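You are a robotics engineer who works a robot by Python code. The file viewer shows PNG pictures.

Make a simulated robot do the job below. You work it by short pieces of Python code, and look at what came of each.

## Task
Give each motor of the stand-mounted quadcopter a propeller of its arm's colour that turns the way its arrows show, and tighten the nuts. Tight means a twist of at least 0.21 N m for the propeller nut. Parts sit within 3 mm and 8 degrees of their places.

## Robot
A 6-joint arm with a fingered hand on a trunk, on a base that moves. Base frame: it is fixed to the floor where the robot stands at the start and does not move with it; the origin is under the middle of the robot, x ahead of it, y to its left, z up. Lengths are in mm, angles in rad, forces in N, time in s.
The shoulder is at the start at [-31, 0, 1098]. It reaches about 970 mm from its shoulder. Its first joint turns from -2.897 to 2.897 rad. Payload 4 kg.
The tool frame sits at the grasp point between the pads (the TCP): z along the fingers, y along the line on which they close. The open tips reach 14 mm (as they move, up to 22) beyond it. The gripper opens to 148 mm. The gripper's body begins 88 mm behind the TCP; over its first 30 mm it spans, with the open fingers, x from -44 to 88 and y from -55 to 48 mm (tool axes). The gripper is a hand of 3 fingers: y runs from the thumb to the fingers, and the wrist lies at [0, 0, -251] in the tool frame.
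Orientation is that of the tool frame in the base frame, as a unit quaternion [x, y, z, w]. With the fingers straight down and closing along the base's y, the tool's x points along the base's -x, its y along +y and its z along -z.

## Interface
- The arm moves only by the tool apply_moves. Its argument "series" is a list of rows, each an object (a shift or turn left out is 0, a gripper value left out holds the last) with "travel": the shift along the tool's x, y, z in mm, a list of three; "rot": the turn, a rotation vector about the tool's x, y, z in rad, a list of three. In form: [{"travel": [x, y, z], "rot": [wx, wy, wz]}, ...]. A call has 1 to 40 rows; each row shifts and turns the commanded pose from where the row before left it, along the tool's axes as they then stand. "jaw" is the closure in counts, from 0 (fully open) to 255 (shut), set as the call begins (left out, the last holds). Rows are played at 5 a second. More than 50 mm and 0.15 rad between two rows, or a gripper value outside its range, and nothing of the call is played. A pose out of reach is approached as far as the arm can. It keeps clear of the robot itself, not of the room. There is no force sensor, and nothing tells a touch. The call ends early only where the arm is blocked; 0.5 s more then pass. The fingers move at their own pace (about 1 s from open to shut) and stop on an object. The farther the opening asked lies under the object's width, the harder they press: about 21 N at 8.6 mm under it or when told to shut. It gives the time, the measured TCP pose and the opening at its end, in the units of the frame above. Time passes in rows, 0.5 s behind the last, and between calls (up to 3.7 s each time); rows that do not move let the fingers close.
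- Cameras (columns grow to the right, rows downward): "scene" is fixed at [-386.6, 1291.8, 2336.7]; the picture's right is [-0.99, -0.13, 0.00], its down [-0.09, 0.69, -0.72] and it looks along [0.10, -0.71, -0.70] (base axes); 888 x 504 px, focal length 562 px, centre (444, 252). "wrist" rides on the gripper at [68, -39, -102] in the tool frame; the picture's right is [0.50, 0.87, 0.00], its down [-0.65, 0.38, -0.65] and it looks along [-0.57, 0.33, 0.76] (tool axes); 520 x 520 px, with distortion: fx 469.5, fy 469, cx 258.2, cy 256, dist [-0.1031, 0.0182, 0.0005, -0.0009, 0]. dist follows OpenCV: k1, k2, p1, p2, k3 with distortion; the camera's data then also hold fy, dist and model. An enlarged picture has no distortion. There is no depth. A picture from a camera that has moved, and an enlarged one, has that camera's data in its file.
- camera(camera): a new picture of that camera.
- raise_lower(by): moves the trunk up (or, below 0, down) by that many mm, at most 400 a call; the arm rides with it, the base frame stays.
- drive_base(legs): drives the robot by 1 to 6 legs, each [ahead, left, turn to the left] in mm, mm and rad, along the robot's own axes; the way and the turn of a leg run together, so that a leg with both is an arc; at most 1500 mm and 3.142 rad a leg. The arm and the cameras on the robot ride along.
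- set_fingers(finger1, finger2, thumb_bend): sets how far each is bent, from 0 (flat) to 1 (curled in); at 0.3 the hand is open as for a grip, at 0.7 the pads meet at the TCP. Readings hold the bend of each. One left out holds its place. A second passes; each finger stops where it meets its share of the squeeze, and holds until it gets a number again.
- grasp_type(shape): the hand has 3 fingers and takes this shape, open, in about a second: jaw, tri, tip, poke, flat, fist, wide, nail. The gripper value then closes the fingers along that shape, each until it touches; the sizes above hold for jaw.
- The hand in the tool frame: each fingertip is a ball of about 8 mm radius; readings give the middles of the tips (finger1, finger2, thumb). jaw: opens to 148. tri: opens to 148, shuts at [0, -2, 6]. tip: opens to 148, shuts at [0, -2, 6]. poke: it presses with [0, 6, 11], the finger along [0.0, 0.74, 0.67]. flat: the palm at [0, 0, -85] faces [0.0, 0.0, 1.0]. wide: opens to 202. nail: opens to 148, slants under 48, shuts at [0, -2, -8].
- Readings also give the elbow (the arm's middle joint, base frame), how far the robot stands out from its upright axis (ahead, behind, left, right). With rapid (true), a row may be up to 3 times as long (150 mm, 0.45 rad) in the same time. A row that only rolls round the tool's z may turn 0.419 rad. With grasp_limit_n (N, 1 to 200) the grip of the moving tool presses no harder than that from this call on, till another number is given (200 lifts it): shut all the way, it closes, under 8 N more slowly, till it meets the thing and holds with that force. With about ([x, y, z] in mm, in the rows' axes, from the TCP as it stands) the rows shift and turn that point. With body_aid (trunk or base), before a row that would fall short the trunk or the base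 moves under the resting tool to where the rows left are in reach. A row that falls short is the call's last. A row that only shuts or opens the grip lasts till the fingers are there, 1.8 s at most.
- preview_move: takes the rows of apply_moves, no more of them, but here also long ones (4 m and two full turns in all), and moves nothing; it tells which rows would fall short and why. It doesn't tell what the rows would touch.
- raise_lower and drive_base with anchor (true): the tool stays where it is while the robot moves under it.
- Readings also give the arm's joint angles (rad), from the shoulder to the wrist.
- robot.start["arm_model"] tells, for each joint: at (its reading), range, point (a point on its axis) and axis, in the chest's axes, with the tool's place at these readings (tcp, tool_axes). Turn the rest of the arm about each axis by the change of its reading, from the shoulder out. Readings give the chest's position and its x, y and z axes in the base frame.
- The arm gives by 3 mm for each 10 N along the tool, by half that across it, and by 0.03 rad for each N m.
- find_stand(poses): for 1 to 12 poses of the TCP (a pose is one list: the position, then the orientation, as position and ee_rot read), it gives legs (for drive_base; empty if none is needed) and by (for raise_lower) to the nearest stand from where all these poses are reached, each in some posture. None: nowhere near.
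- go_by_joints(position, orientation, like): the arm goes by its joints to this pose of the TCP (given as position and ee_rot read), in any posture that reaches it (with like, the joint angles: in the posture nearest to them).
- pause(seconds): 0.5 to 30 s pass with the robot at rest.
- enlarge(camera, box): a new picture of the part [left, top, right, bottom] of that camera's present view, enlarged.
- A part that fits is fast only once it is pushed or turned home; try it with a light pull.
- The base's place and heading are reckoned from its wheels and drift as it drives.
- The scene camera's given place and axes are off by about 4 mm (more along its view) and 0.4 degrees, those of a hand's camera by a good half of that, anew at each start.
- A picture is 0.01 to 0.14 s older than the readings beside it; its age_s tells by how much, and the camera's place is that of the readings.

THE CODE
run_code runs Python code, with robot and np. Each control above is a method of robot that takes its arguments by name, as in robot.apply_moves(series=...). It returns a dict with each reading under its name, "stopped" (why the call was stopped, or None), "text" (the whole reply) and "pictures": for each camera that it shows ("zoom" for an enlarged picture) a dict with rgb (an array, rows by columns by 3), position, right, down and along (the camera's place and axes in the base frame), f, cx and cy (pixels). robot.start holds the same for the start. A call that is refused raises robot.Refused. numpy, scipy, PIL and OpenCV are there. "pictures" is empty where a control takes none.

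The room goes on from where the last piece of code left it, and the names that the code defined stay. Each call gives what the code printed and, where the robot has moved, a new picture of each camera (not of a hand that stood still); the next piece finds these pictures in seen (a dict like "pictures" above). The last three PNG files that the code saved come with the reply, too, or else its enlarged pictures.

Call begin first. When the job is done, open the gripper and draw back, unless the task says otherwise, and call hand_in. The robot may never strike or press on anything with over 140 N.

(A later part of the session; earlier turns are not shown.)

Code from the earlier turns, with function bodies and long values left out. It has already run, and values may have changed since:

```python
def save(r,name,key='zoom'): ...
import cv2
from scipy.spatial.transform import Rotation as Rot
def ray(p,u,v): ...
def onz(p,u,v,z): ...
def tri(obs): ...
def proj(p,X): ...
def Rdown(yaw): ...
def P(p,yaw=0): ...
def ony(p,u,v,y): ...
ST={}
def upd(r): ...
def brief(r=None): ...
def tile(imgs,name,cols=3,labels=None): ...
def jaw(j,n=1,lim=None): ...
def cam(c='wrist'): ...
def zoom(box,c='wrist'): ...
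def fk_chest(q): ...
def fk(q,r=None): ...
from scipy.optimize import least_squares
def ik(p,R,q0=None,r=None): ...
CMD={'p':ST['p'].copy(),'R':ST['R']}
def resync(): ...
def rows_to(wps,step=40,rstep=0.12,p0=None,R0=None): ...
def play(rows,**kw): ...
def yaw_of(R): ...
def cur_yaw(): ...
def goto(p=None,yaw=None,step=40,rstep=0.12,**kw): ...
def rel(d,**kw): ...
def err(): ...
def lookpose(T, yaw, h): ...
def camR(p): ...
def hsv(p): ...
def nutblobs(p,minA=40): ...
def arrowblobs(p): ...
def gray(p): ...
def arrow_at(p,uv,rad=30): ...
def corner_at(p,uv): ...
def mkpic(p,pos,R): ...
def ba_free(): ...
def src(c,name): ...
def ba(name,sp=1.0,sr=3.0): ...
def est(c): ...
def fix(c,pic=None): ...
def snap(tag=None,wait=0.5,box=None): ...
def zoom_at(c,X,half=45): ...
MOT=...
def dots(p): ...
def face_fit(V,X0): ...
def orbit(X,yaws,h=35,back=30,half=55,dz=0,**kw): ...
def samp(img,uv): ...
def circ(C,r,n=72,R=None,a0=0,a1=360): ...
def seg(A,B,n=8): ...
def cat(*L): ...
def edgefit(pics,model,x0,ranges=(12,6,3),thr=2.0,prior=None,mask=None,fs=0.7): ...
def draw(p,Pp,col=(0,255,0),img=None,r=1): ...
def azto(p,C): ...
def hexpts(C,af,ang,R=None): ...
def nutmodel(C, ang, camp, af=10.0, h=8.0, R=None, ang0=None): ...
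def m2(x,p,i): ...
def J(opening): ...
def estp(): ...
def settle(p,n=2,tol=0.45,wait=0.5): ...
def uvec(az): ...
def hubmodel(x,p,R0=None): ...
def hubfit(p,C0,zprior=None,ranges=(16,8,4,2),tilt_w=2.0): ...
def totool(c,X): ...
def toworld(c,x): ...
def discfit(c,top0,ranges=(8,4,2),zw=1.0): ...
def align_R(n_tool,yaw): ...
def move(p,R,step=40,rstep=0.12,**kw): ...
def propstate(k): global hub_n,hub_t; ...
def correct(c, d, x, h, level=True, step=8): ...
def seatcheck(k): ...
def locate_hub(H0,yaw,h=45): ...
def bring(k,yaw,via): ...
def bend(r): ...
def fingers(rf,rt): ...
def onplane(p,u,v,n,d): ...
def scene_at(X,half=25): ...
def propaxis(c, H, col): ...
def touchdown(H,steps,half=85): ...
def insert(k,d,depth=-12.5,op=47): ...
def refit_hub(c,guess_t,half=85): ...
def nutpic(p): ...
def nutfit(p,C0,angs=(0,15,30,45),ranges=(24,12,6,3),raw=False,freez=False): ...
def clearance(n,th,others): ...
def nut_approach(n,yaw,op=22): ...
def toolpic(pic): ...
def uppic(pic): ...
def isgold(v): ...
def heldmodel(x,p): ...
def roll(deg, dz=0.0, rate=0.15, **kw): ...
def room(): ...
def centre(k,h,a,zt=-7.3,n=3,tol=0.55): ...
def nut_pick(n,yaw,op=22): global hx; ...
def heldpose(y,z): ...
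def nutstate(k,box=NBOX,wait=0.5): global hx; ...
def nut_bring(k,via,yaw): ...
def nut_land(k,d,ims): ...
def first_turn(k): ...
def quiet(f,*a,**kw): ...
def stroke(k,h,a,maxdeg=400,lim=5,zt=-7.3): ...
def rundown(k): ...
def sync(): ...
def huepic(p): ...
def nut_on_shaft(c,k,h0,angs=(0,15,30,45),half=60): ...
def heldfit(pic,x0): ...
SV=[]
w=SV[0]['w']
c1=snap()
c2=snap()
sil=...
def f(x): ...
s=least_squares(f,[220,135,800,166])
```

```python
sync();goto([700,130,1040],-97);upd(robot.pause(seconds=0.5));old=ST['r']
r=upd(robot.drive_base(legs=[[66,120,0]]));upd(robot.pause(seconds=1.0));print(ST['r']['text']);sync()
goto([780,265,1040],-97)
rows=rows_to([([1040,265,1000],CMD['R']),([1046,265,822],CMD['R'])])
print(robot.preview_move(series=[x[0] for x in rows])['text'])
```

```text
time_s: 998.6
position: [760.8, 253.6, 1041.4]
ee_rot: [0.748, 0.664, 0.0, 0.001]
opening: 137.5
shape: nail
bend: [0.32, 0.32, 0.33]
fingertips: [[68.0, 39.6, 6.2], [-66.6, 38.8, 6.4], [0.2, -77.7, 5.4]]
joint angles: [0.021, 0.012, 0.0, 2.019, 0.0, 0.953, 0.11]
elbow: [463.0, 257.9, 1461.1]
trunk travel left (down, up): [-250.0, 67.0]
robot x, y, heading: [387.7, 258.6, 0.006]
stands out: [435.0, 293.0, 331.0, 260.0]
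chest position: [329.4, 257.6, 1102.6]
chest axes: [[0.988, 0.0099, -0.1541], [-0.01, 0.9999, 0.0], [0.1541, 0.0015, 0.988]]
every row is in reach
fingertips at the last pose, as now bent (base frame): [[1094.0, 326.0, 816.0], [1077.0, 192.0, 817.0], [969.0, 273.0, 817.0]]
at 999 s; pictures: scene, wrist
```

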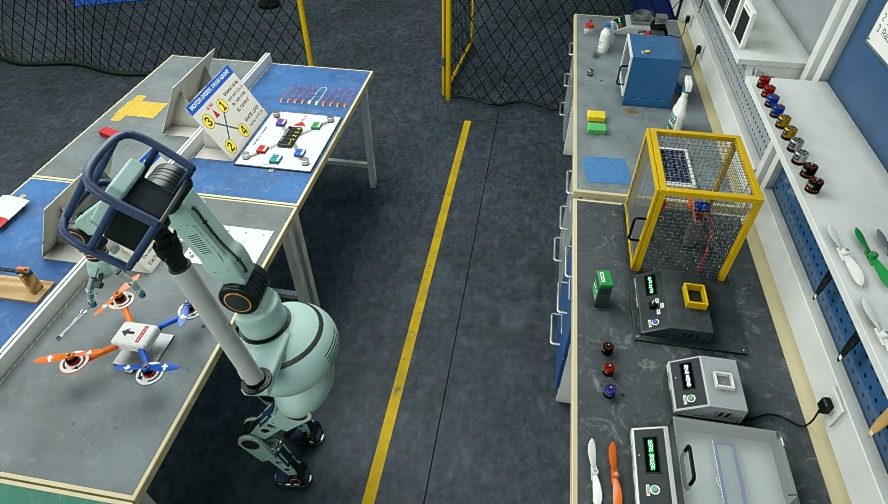

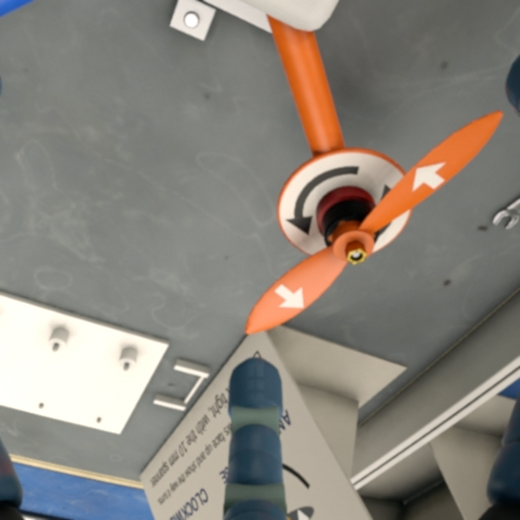

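```python
c=snap();t,i2=discfit(c,MOT['On'],ranges=(16,8,4,2),zw=3);print(t-MOT['On'],i2)
off=t-MOT['On'];OLD={k:v.copy() for k,v in MOT.items()}
for k in MOT: MOT[k]=MOT[k]+off
NA={};ims=[]
for k,yaws in[('On',[-100,-30]),('Of',[-30,-100]),('Bf',[-100,-170]),('Bn',[-190,-235])]:
    ts=[];NA[k]=[]
    for yy in yaws:
        goto(MOT[k]+[0,0,45]-35*uvec(yy+30),yy);c=snap(wait=0.8);t,i2=discfit(c,MOT[k],ranges=(16,8,4,2));MOT[k]=t
        t,h,a,im=nut_on_shaft(c,k,2.2,half=44);ts.append(t);NA[k].append(a);ims.append(im)
    MOT[k]=np.mean(ts,0);print(k,ts,MOT[k]-OLD[k],ST['r']['joint angles'])
tile([cv2.resize(i,None,fx=.75,fy=.75) for i in ims],'a.png',4)
```

```text
[ 0.02  0.06 -1.87] {'med': 0.23598830660785344, 'n': 165, 'inl': 164}
On nut top above shaft 2.66 side 0.03 corner 44.1 {'med': 0.31338702388385475, 'n': 85, 'inl': 65} score 2.27 disc 174 shaft in tool [-28.68  17.47  45.06]
On nut top above shaft 2.58 side 0.02 corner 44.1 {'med': 0.47360316562600846, 'n': 77, 'inl': 56} score 2.00 disc 151 shaft in tool [-29.12  17.52  46.38]
On [array([865.19, 203.74, 944.71]), array([865.01, 204.5 , 944.53])] [ 0.14  0.39 -1.36] [0.133, 0.246, 0.0, 1.845, 0.03, 0.895, -1.185]
Of nut top above shaft 2.49 side 0.06 corner 6.4 {'med': 0.5437245243332566, 'n': 80, 'inl': 54} score 1.83 disc 180 shaft in tool [-29.54  18.24  46.04]
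Of nut top above shaft 2.61 side -0.10 corner 6.7 {'med': 0.5354134490350211, 'n': 83, 'inl': 56} score 2.13 disc 149 shaft in tool [-29.99  18.15  46.56]
Of [array([874.28, 454.  , 944.54]), array([874.3 , 453.96, 944.85])] [ 0.44  0.58 -0.87] [-0.44, 0.443, 0.0, 1.532, -0.077, 1.031, 0.656]
Bf nut top above shaft 2.47 side -0.08 corner 25.2 {'med': 0.30822483267351564, 'n': 80, 'inl': 62} score 2.21 disc 156 shaft in tool [-27.1   16.64  44.08]
Bf nut top above shaft 2.46 side -0.23 corner 25.5 {'med': 0.5430898873517329, 'n': 88, 'inl': 65} score 2.08 disc 181 shaft in tool [-30.12  17.41  46.7 ]
Bf [array([624.46, 463.66, 945.26]), array([624.67, 463.4 , 945.02])] [ 0.34  1.62 -0.06] [-0.698, 0.047, 0.0, 2.19, -0.14, 0.792, 2.194]
Bn nut top above shaft 2.39 side -0.32 corner 52.4 {'med': 0.6115063496170066, 'n': 85, 'inl': 59} score 2.15 disc 155 shaft in tool [-32.56  15.69  46.41]
Bn nut top above shaft 2.22 side -0.36 corner 54.6 {'med': 0.7448799631205061, 'n': 83, 'inl': 52} score 2.06 disc 161 shaft in tool [-30.75  18.59  46.33]
Bn [array([614.76, 213.32, 944.99]), array([614.39, 213.33, 944.82])] [-0.32  0.8  -0.48] [0.234, -0.161, 0.0, 2.416, 0.056, 0.738, 2.269]
at 1022 s; pictures: scene, wrist, a.png
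```

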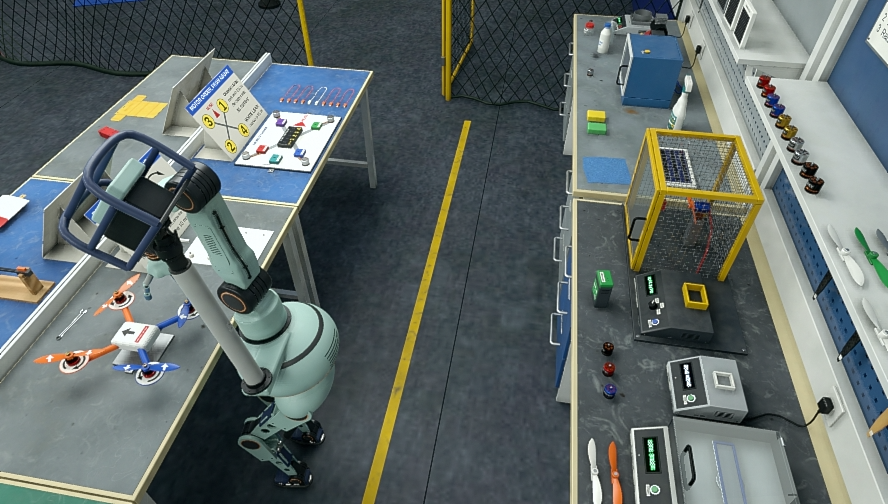

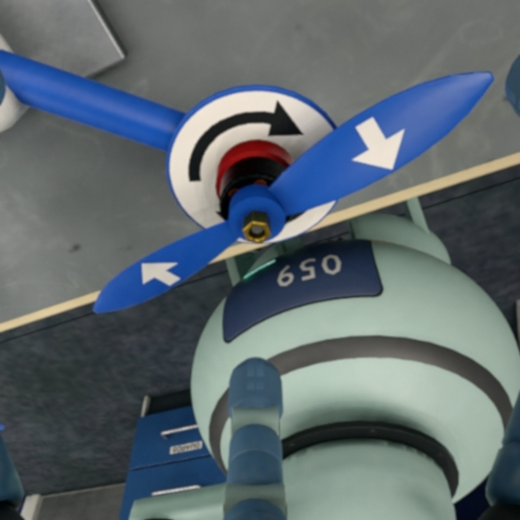

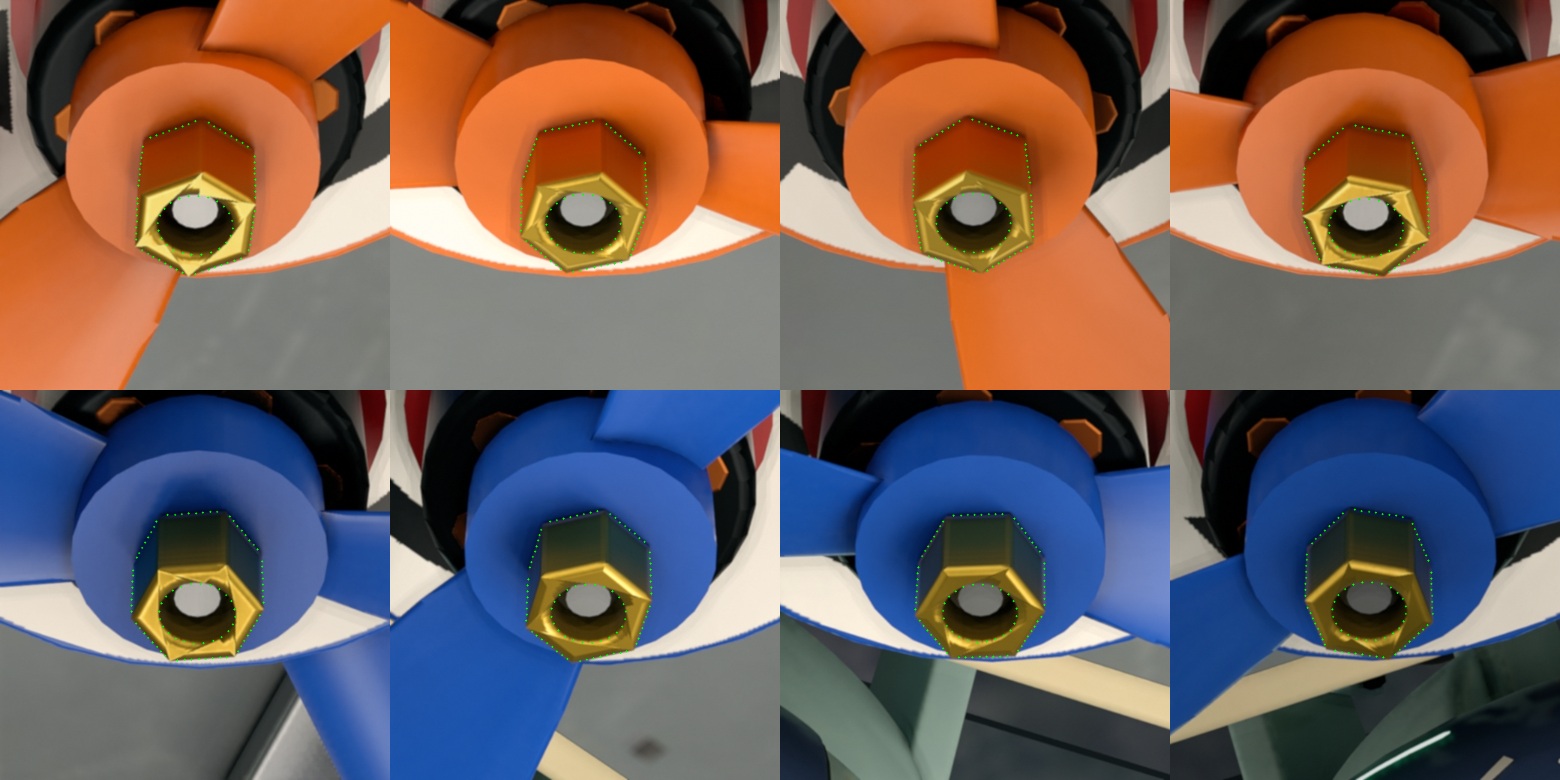

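```python
sync();jaw(J(46),1,lim=20);goto([760,240,1020],-150);goto([1020,265,1000],-97)
JW=np.array([1038,206,825.]);RG=np.array([1052.8,324.5,826.])
SV=[]
for p,yy in[([1040,255,905],-97),([1025,215,890],-35),([1035,180,895],30)]:
    goto(p,yy,step=25);c=snap(wait=0.8);c['z']=zoom_at(c,JW,50);c['z2']=zoom_at(c,(JW+RG)/2,60);SV.append(c);print(c['j'])
tile([c['w']['rgb'] for c in SV]+[c['z']['rgb'] for c in SV]+[c['z2']['rgb'] for c in SV],'a.png')
```

```text
[0.014, 0.913, 0.0, 0.878, 0.0, 1.199, 0.115]
[0.075, 0.871, 0.0, 1.005, 0.01, 1.11, -1.03]
[0.126, 0.918, 0.0, 0.895, 0.021, 1.178, -2.215]
at 1038 s; pictures: scene, wrist, a.png
```

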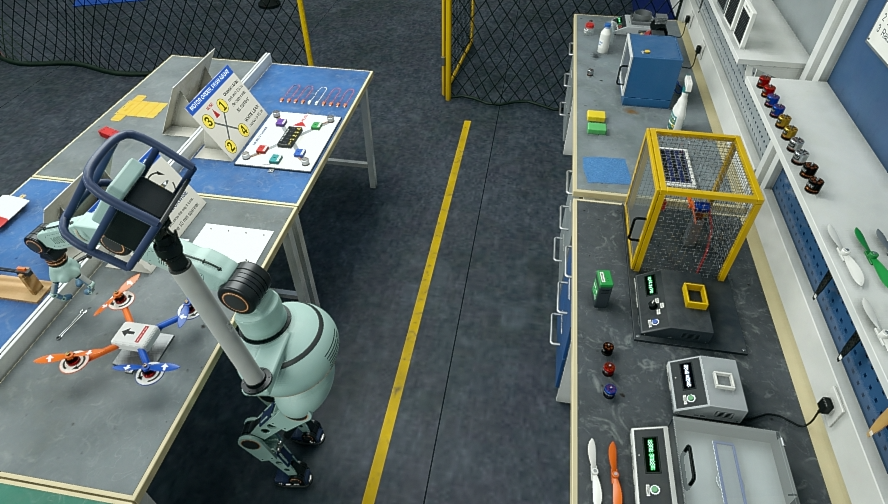

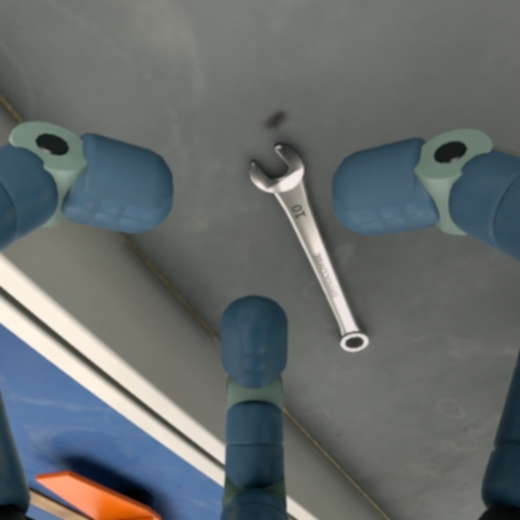

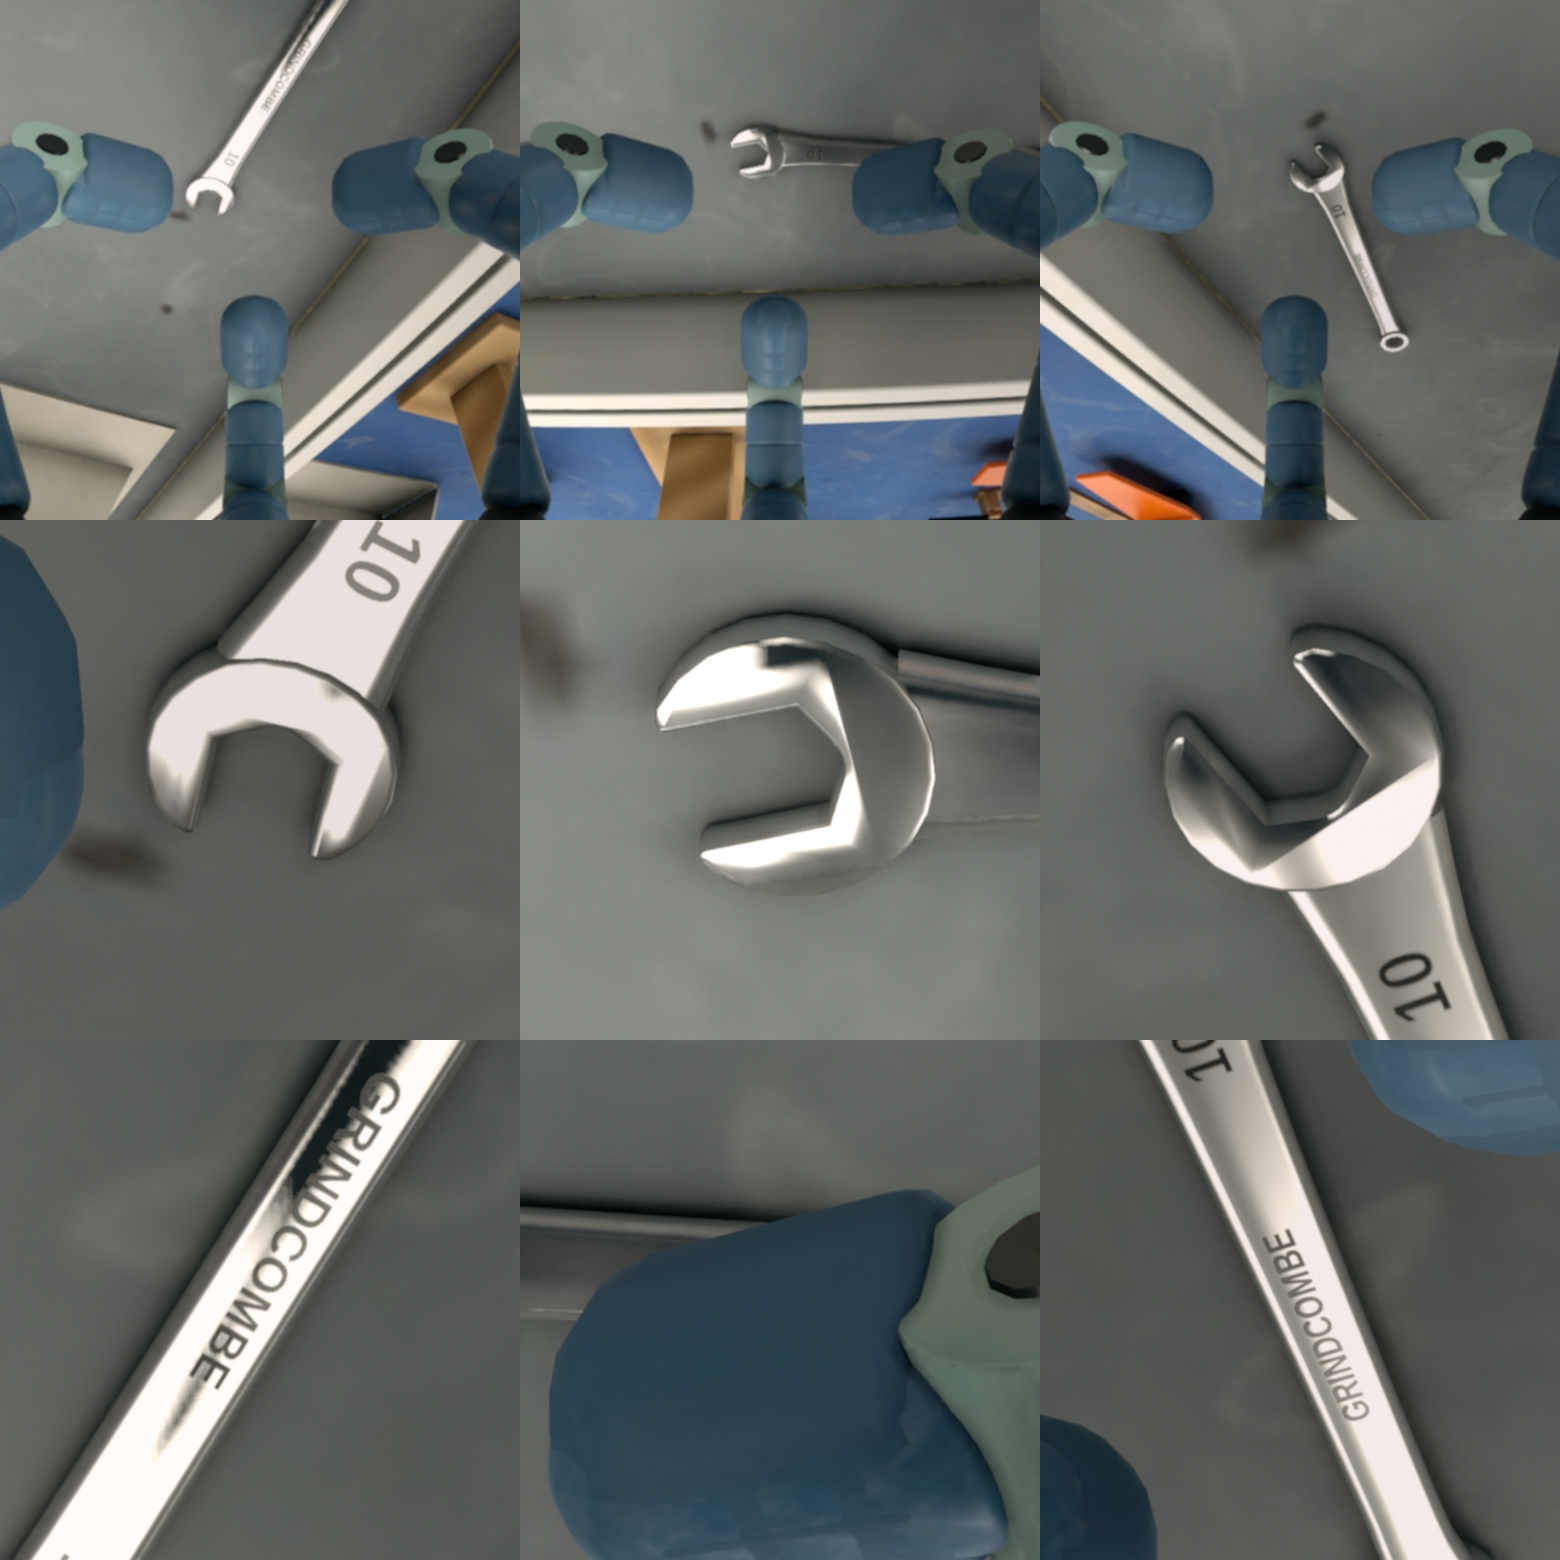

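```python
Z=[c['z'] for c in SV]
pp={'Atip':[(190,311),(140,208),(255,142)],'Ain':[(214,217),(280,184),(328,235)],'thr':[(266,202),(327,245),(295,295)],'Bin':[(338,245),(310,305),(227,305)],'Btip':[(315,337),(181,335),(143,218)]}
JP={}
for n,o in pp.items():
    JP[n],e=tri([(z,*uv) for z,uv in zip(Z,o)]);print(n,JP[n],e)
dA=JP['Atip']-JP['Ain'];dB=JP['Btip']-JP['Bin']
print('dirs',np.degrees(np.arctan2(dA[1],dA[0])),np.degrees(np.arctan2(dB[1],dB[0])),np.linalg.norm(dA),np.linalg.norm(dB))
u=(dA+dB);u[2]=0;u/=np.linalg.norm(u);v=np.array([-u[1],u[0],0]);print('slot',(JP['Bin']-JP['Ain'])@v,(JP['Btip']-JP['Atip'])@v,(JP['Bin']-JP['Ain'])@u)
Z2=[c['z2'] for c in SV]
for nm,a,b in[('G',(380,50),(315,375)),('E',(207,342),(238,195))]:
    print(nm,*tri([(Z2[0],*a),(Z2[2],*b)]))
print('ring',onz(SV[2]['w'],354,342,826))
# thickness: jaw B tip, top and foot, in view 2
for z in(820,820.5,821,821.5): print(z,onz(Z[1],184,309,z)-JP['Btip'])
for uv in[(150,1330-1040+0),(0,0)]: pass
for a,b in[((173,260),(308,260)),((70,440),(200,440)),((300,50),(440,50))]:
    print(onz(Z2[0],*a,821.5),onz(Z2[0],*b,823))
print('spot',*tri([(SV[0]['w'],180,216),(SV[1]['w'],189,131),(SV[2]['w'],276,119)]))
```

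```text
Atip [1033.68  197.19  823.27] [0.16 0.28 0.17]
Ain [1032.59  207.77  823.11] [0.17 0.24 0.11]
thr [1037.03  211.06  823.84] [0.79 0.36 0.45]
Bin [1043.25  209.22  823.11] [0.5  0.25 0.31]
Btip [1045.04  198.74  823.01] [0.31 0.21 0.2 ]
dirs -84.14044619935586 -80.32792618562054 10.63969287408964 10.63808956895787
slot 10.753565448069596 11.461301303145142 0.0023512907498346447
G [1047.44  286.36  824.73] [0.19 0.19]
E [1043.83  256.17  824.14] [0.35 0.35]
ring [1052.81  325.93  826.  ]
820 [-0.77  0.01 -3.01]
820.5 [-1.06  0.08 -2.51]
821 [-1.34  0.15 -2.01]
821.5 [-1.63  0.22 -1.51]
[1038.47  261.2   821.5 ] [1049.88  266.73  823.  ]
[1036.12  240.2   821.5 ] [1047.86  246.04  823.  ]
[1041.42  282.87  821.5 ] [1052.43  288.06  823.  ]
spot [1028.57  188.23  818.43] [0.65 0.33 0.39]
at 1038 s; pictures: none, as the robot has not moved
```

```python
def line(A,B,n):
    A=np.array(A,float);B=np.array(B,float);return A+np.linspace(0,1,n)[:,None]*(B-A),np.repeat(((B-A)/np.linalg.norm(B-A))[None],n,0)
def jawlocal(g):
    w,cx,cy,Rr,xi,xt=g
    return cat(line([-2,w/2,0],[6,w/2,0],12),line([-2,-w/2,0],[6,-w/2,0],12),circ([cx,cy,0],Rr,44,a0=52,a1=314),
               line([xi-.3,w/2-.7,0],[xt+.2,1,0],6),line([xi-.3,-w/2+.7,0],[xt+.2,-1,0],6))
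def place(L,C,R): return np.array(C)+R.apply(L[0]),R.apply(L[1])
J0=np.array([1038.3,205.5,823.1])
def m(x,p,i): return place(jawlocal(x[4:10]),x[:3]+np.r_[x[10+2*i:12+2*i],0],Rot.from_euler('z',x[3],degrees=True))
x,info=edgefit(Z,m,np.r_[J0,-82.2,10.6,-0.5,0,11.3,-3,-5.7,np.zeros(6)],ranges=(8,5,3,2),thr=4,prior=lambda x:np.r_[x[10:]*1.0,(x[8]+3.0)*30]);print(x,info)
JG=x[4:10].copy();J0=x[:3].copy();JAZ=x[3]
ims=[draw(z,m(x,z,i)[0]) for i,z in enumerate(Z)]
HAZ=np.degrees(np.arctan2(325.9-J0[1],1052.8-J0[0]));print(HAZ)
yaw=HAZ-180;HP=J0+55*uvec(HAZ);G=HP+3.9*uvec(yaw+90);G[2]=818.8;SP_G=G.copy();SP_yaw=yaw
goto([1030,220,910],-30);jaw(J(40),1);goto(G+[0,0,70],yaw);sync();goto(G+[0,0,25],yaw,step=12);print(settle(G+[0,0,25],1))
c=snap(wait=0);ims.append(c['w']['rgb'])
def jawfit(c,C0,R0,half=50,ranges=(12,6,3,2),tw=(0.3,0.3,0.3,20,20,3),fixtilt=False):
    c['zj']=zoom_at(c,C0,half);L=jawlocal(JG);best=None
    def m(x,p,i): return place(L,C0+x[:3],Rot.from_rotvec(x[3:6]*([0,0,1] if fixtilt else 1))*R0)
    for dx,dy in[(0,0),(1,0),(-1,0),(0,1),(0,-1)]:
        x,info=edgefit([c['zj']],m,np.r_[dx,dy,0,0,0,0.],ranges=ranges,thr=4,prior=lambda x:x*np.array(tw))
        if best is None or info['inl']>best[1]['inl']: best=(x,info)
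    x,info=best;return C0+x[:3],Rot.from_rotvec(x[3:6]*([0,0,1] if fixtilt else 1))*R0,info,draw(c['zj'],m(x,None,0)[0])
RJ=Rot.from_euler('z',JAZ,degrees=True)
C,R,info,im=jawfit(c,J0,RJ,fixtilt=True);print(C-J0,R.as_euler('xyz',degrees=True),info,totool(c,C));ims.append(im)
tile(ims,'a.png')
```

```text
[1038.34  205.59  823.16  -82.49   10.7    -0.98    0.03   11.19   -3.     -5.47    0.39    0.02   -0.24   -0.08   -0.09    0.06] {'med': 0.48207897915357234, 'n': 220, 'inl': 184}
83.14703808247968
[-0.95  0.09 -0.81]
[ 0.84 -4.07 -3.33] [  0.     0.   -81.87] {'med': 0.422219202141336, 'n': 67, 'inl': 56} [-58.86  -3.81  24.73]
at 1046 s; pictures: scene, wrist, a.png
```

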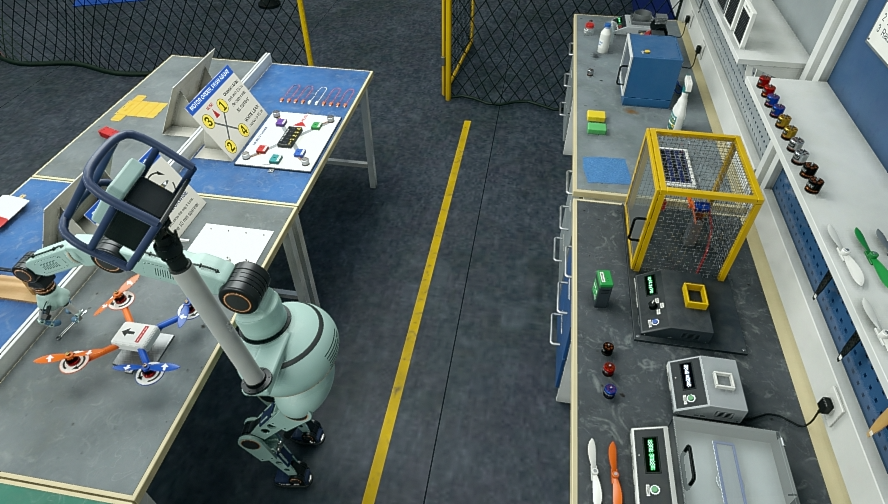

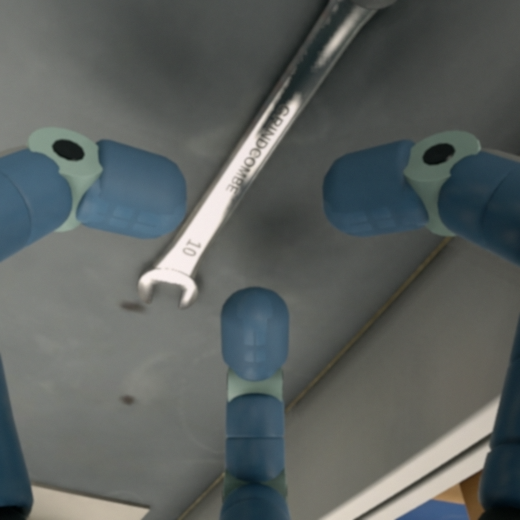

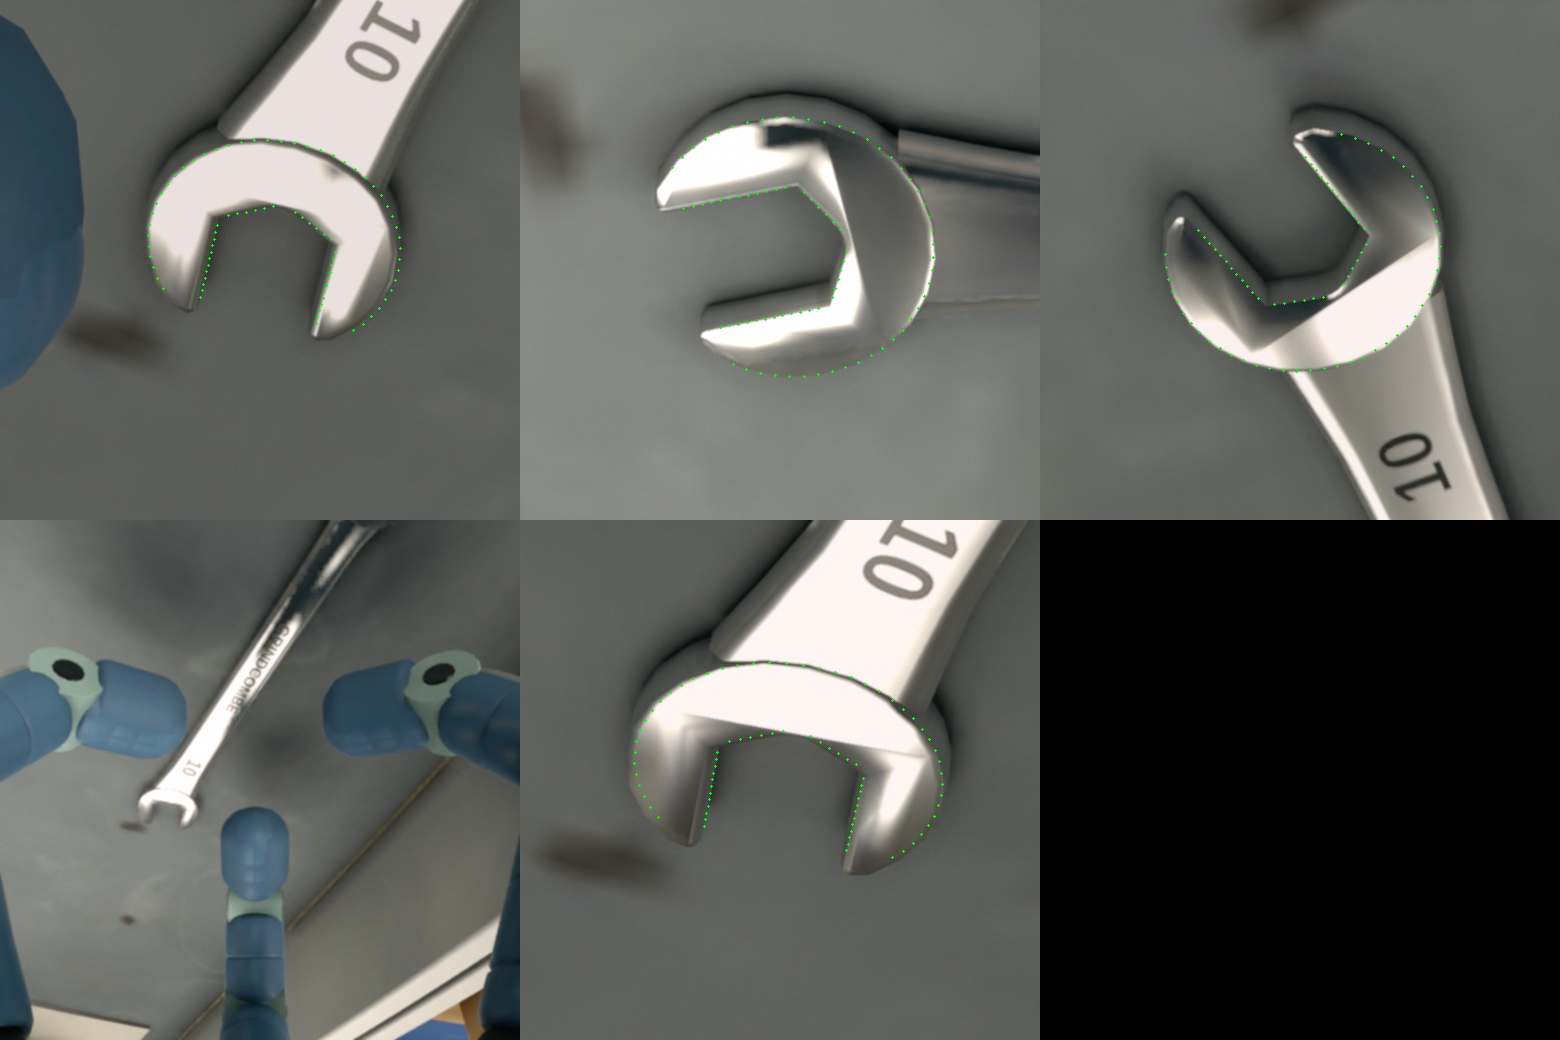

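```python
def jawfit_z(c,C0,R0,half=50,ranges=(12,6,3,2)):
    # jaw at a known height, flat: x, y and turn only
    c['zj']=zoom_at(c,C0,half);L=jawlocal(JG);best=None
    def m(x,p,i): return place(L,C0+[x[0],x[1],0],Rot.from_rotvec([0,0,x[2]])*R0)
    for dx,dy in[(0,0),(1.2,0),(-1.2,0),(0,1.2),(0,-1.2)]:
        x,info=edgefit([c['zj']],m,np.r_[dx,dy,0.],ranges=ranges,thr=4,fs=1.5)
        if best is None or info['inl']>best[1]['inl']: best=(x,info)
    x,info=best;return C0+[x[0],x[1],0],Rot.from_rotvec([0,0,x[2]])*R0,info,draw(c['zj'],m(x,None,0)[0])
ims=[]
e=G+[0,0,7]-estp()[0];rel(e,step=5)
for dz in[0,3,1.5,1.5,1.2,1.2]:
    if dz: rel([0,0,-dz],step=1.5)
    c=snap();C,R,info,im=jawfit_z(c,J0,RJ);print(round(CMD['p'][2],1),c['est'][0],C-J0,R.as_euler('xyz',degrees=True)[2].round(1),info['inl'],totool(c,C),ST['r']['fingertips'])
    if c['est'][0][2]<818.6: break
tile([c['w']['rgb'],im],'a.png')
```

```text
827.0 [1049.13  259.84  826.52] [ 0.33 -0.12  0.  ] -81.9 48 [-55.25  -3.93   3.04] [[23.5, 14.4, -8.0], [-23.6, 13.4, -7.4], [0.9, -27.5, -8.6]]
824.0 [1048.77  259.76  824.02] [-0.14  0.32  0.  ] -82.0 42 [-54.73  -4.1    0.56] [[23.5, 14.4, -8.0], [-23.6, 13.4, -7.4], [0.9, -27.5, -8.6]]
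822.5 [1048.72  259.68  822.6 ] [-0.06 -0.37  0.  ] -81.8 52 [-55.32  -3.91  -0.88] [[23.5, 14.4, -8.0], [-23.6, 13.4, -7.4], [0.9, -27.5, -8.6]]
821.0 [1048.78  259.97  820.81] [0.   0.28 0.  ] -81.9 54 [-54.95  -3.94  -2.68] [[23.5, 14.4, -8.0], [-23.6, 13.4, -7.4], [0.9, -27.5, -8.6]]
819.8 [1048.95  259.35  819.49] [ 0.21 -0.43  0.  ] -81.8 53 [-55.03  -3.87  -3.98] [[23.5, 14.4, -8.0], [-23.6, 13.4, -7.4], [0.9, -27.5, -8.6]]
818.6 [1049.19  259.36  819.41] [ 0.53 -0.71  0.  ] -81.6 62 [-55.31  -3.75  -4.08] [[23.5, 14.4, -8.0], [-23.6, 13.4, -7.4], [0.9, -27.5, -8.6]]
at 1053 s; pictures: scene, wrist, a.png
```

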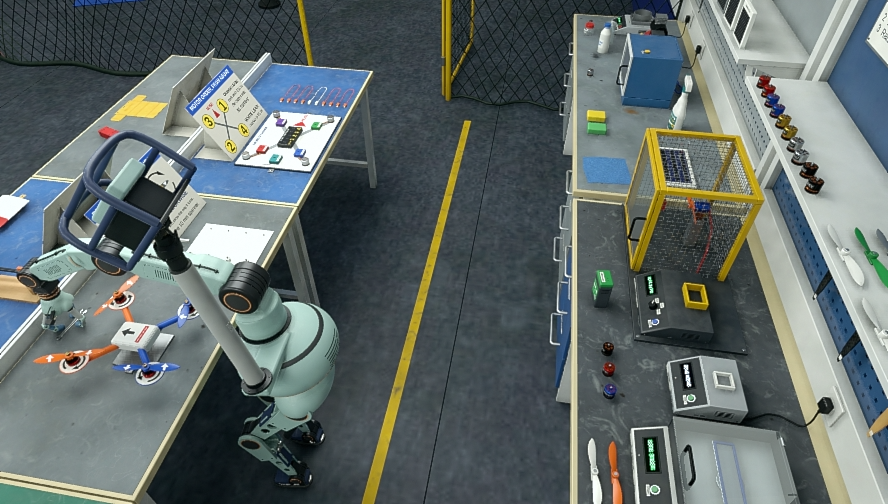

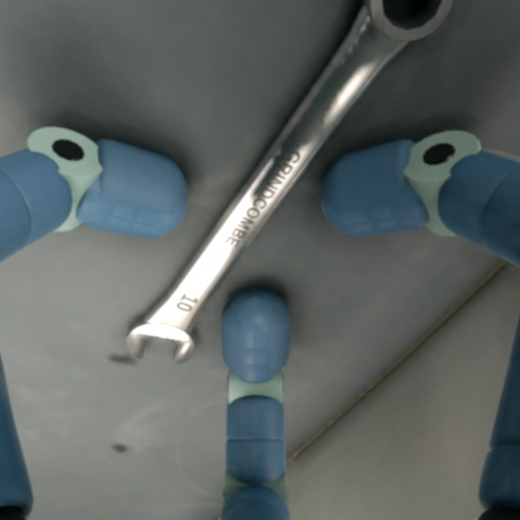

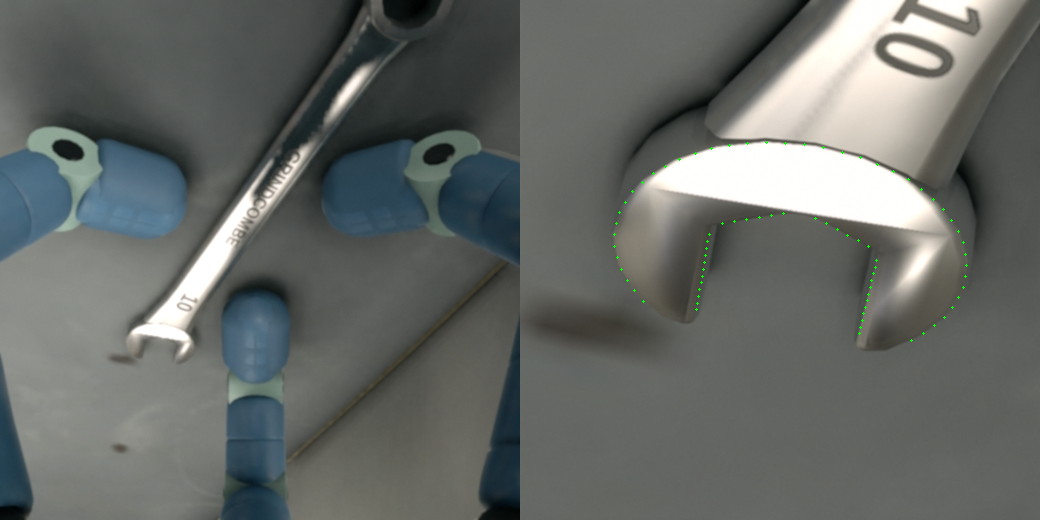

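```python
BX={'jaw':[110,290,210,390],'txt':[205,130,325,250],'ring':[345,0,465,120]}
def spsnap(wait=0.5):
    c=snap(wait=wait)
    for n,b in BX.items(): c[n]=fix(c,zoom(b))
    return c
REF=spsnap(0);REF['Ct']=totool(REF,C);REF['Rt']=REF['est'][1].inv()*R
jaw(255,8,lim=6);c1=spsnap(1.0);brief()
rel([0,0,8],step=4);c2=spsnap();brief()
tile([c[n]['rgb'] for c in(REF,c1,c2) for n in BX],'a.png')
```

```text
t 1055.8 p [1050.1, 259.4, 820.3] yaw -96.9 z [0.0032, 0.0055, -1.0] open 9.0 tips [[5.7, 5.0, -8.0], [-7.3, 5.6, -9.8], [0.1, -16.9, -9.3]] q [0.009, 1.058, 0.0, 0.833, 0.007, 1.094, 0.117] stop None
t 1057.1 p [1049.2, 259.5, 826.6] yaw -96.8 z [0.0045, 0.004, -1.0] open 8.3 tips [[5.7, 5.0, -8.0], [-7.3, 5.6, -9.8], [-0.1, -17.1, -7.9]] q [0.009, 1.042, 0.0, 0.841, 0.007, 1.1, 0.117] stop None
at 1057 s; pictures: scene, wrist, a.png
```

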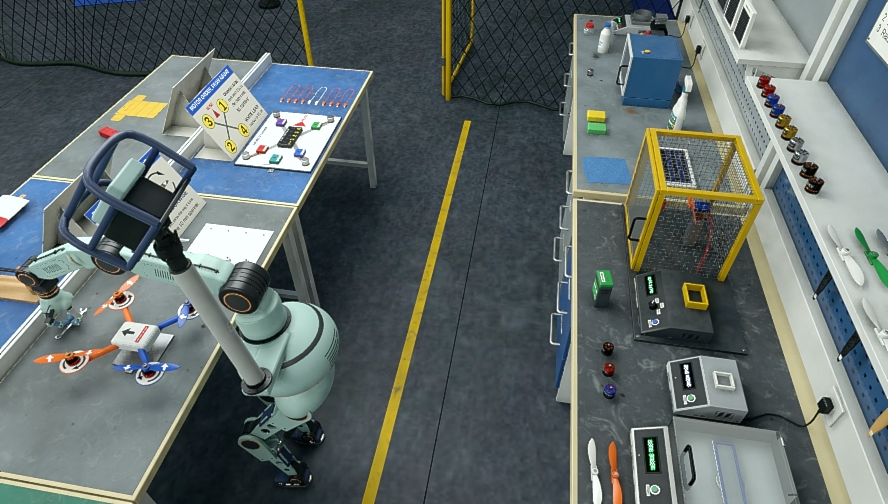

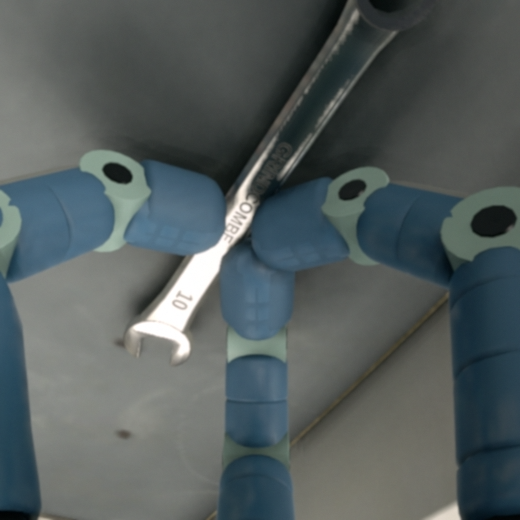

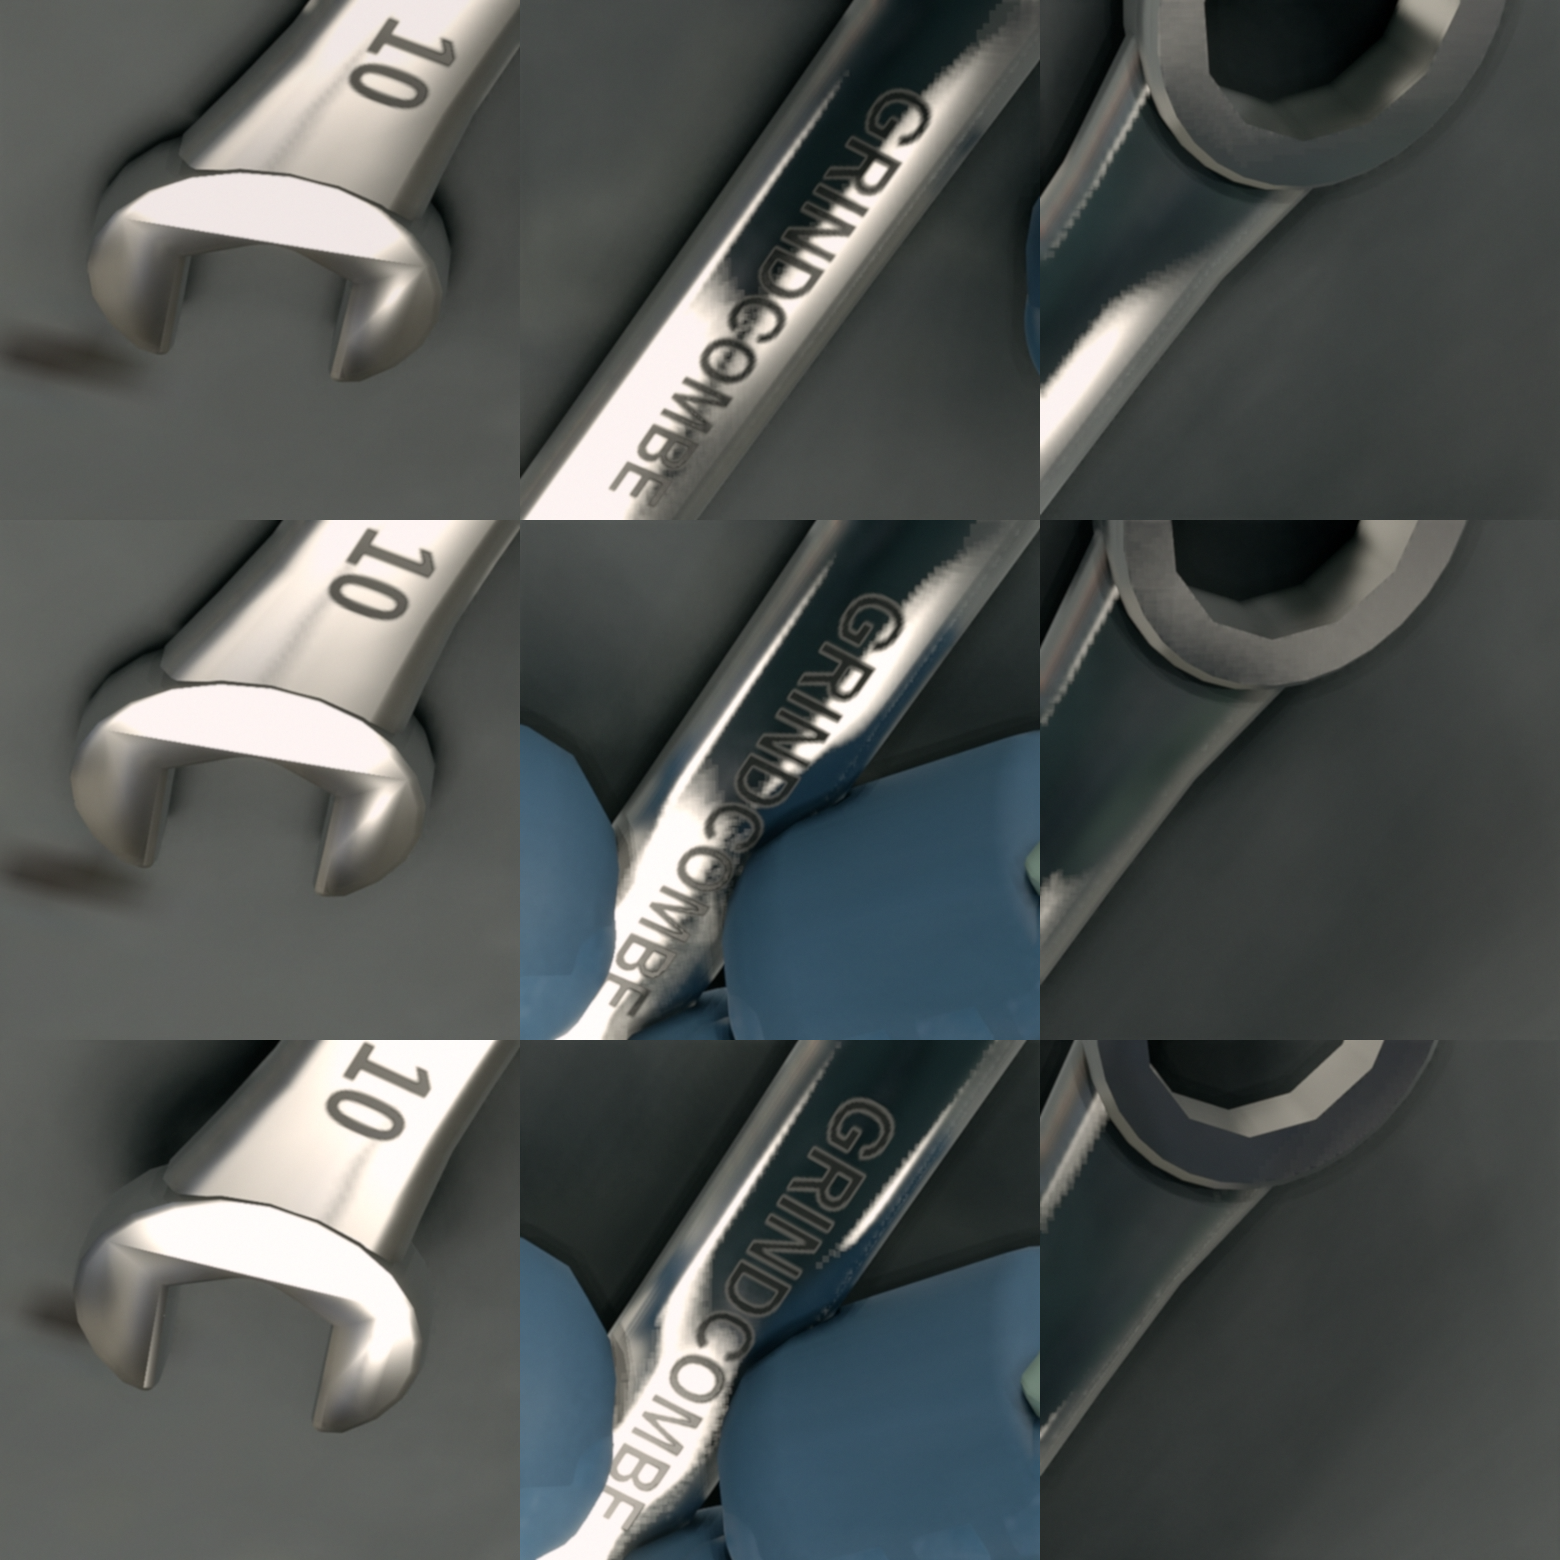

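```python
def jawpose(c,Ct,Rt,key='jaw',ranges=(16,8,4,2),w=(3,0.3,0.3,3,30,3),starts=((0,0,0),(1.2,0,0),(-1.2,0,0),(0,1.2,0),(0,-1.2,0))):
    # pose of the jaw in the tool frame; x along the shank is held near its guess
    p=toolpic(c[key]);L=jawlocal(JG);best=None
    def m(x,p,i): return place(L,Ct+[0,x[0],x[1]],Rot.from_rotvec([x[2],-x[1]*0/55,x[3]])*Rt)
    for dy,dz,_ in starts:
      for r0 in(0,-0.12,0.12):
        x,info=edgefit([p],m,np.r_[dy,dz,r0,0.],ranges=ranges,thr=3,fs=1.2)
        if best is None or info['inl']>best[1]['inl']: best=(x,info)
    x,info=best;return Ct+[0,x[0],x[1]],Rot.from_rotvec([x[2],0,x[3]])*Rt,np.r_[x[:2],np.degrees(x[2:])],info,draw(p,m(x,None,0)[0])
ims=[]
c3=spsnap(3.0);brief()
for c in(REF,c1,c2,c3):
    Ct,Rt,x,info,im=jawpose(c,REF['Ct'],REF['Rt']);print(Ct,x,info);ims.append(im)
tile(ims+[c3['txt']['rgb'],c3['ring']['rgb']],'a.png')
```

```text
t 1060.1 p [1049.2, 259.5, 826.5] yaw -96.8 z [0.0045, 0.004, -1.0] open 8.3 tips [[5.7, 5.0, -8.0], [-7.3, 5.6, -9.8], [-0.1, -17.1, -7.9]] q [0.009, 1.042, 0.0, 0.841, 0.007, 1.1, 0.117] stop None
[-55.31  -3.75  -4.07] [-0.    0.   -0.03 -0.02] {'med': 0.421136117676249, 'n': 73, 'inl': 65}
[-55.31  -4.93  -3.98] [-1.19  0.09 -0.7  -0.04] {'med': 0.340828123596396, 'n': 68, 'inl': 64}
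[-55.31  -4.96  -4.26] [-1.21 -0.18 -6.21 -0.99] {'med': 0.584173635256782, 'n': 57, 'inl': 46}
[-55.31  -4.93  -4.27] [-1.19 -0.19 -6.43 -0.66] {'med': 0.475826513137809, 'n': 56, 'inl': 45}
at 1060 s; pictures: scene, wrist, a.png
```

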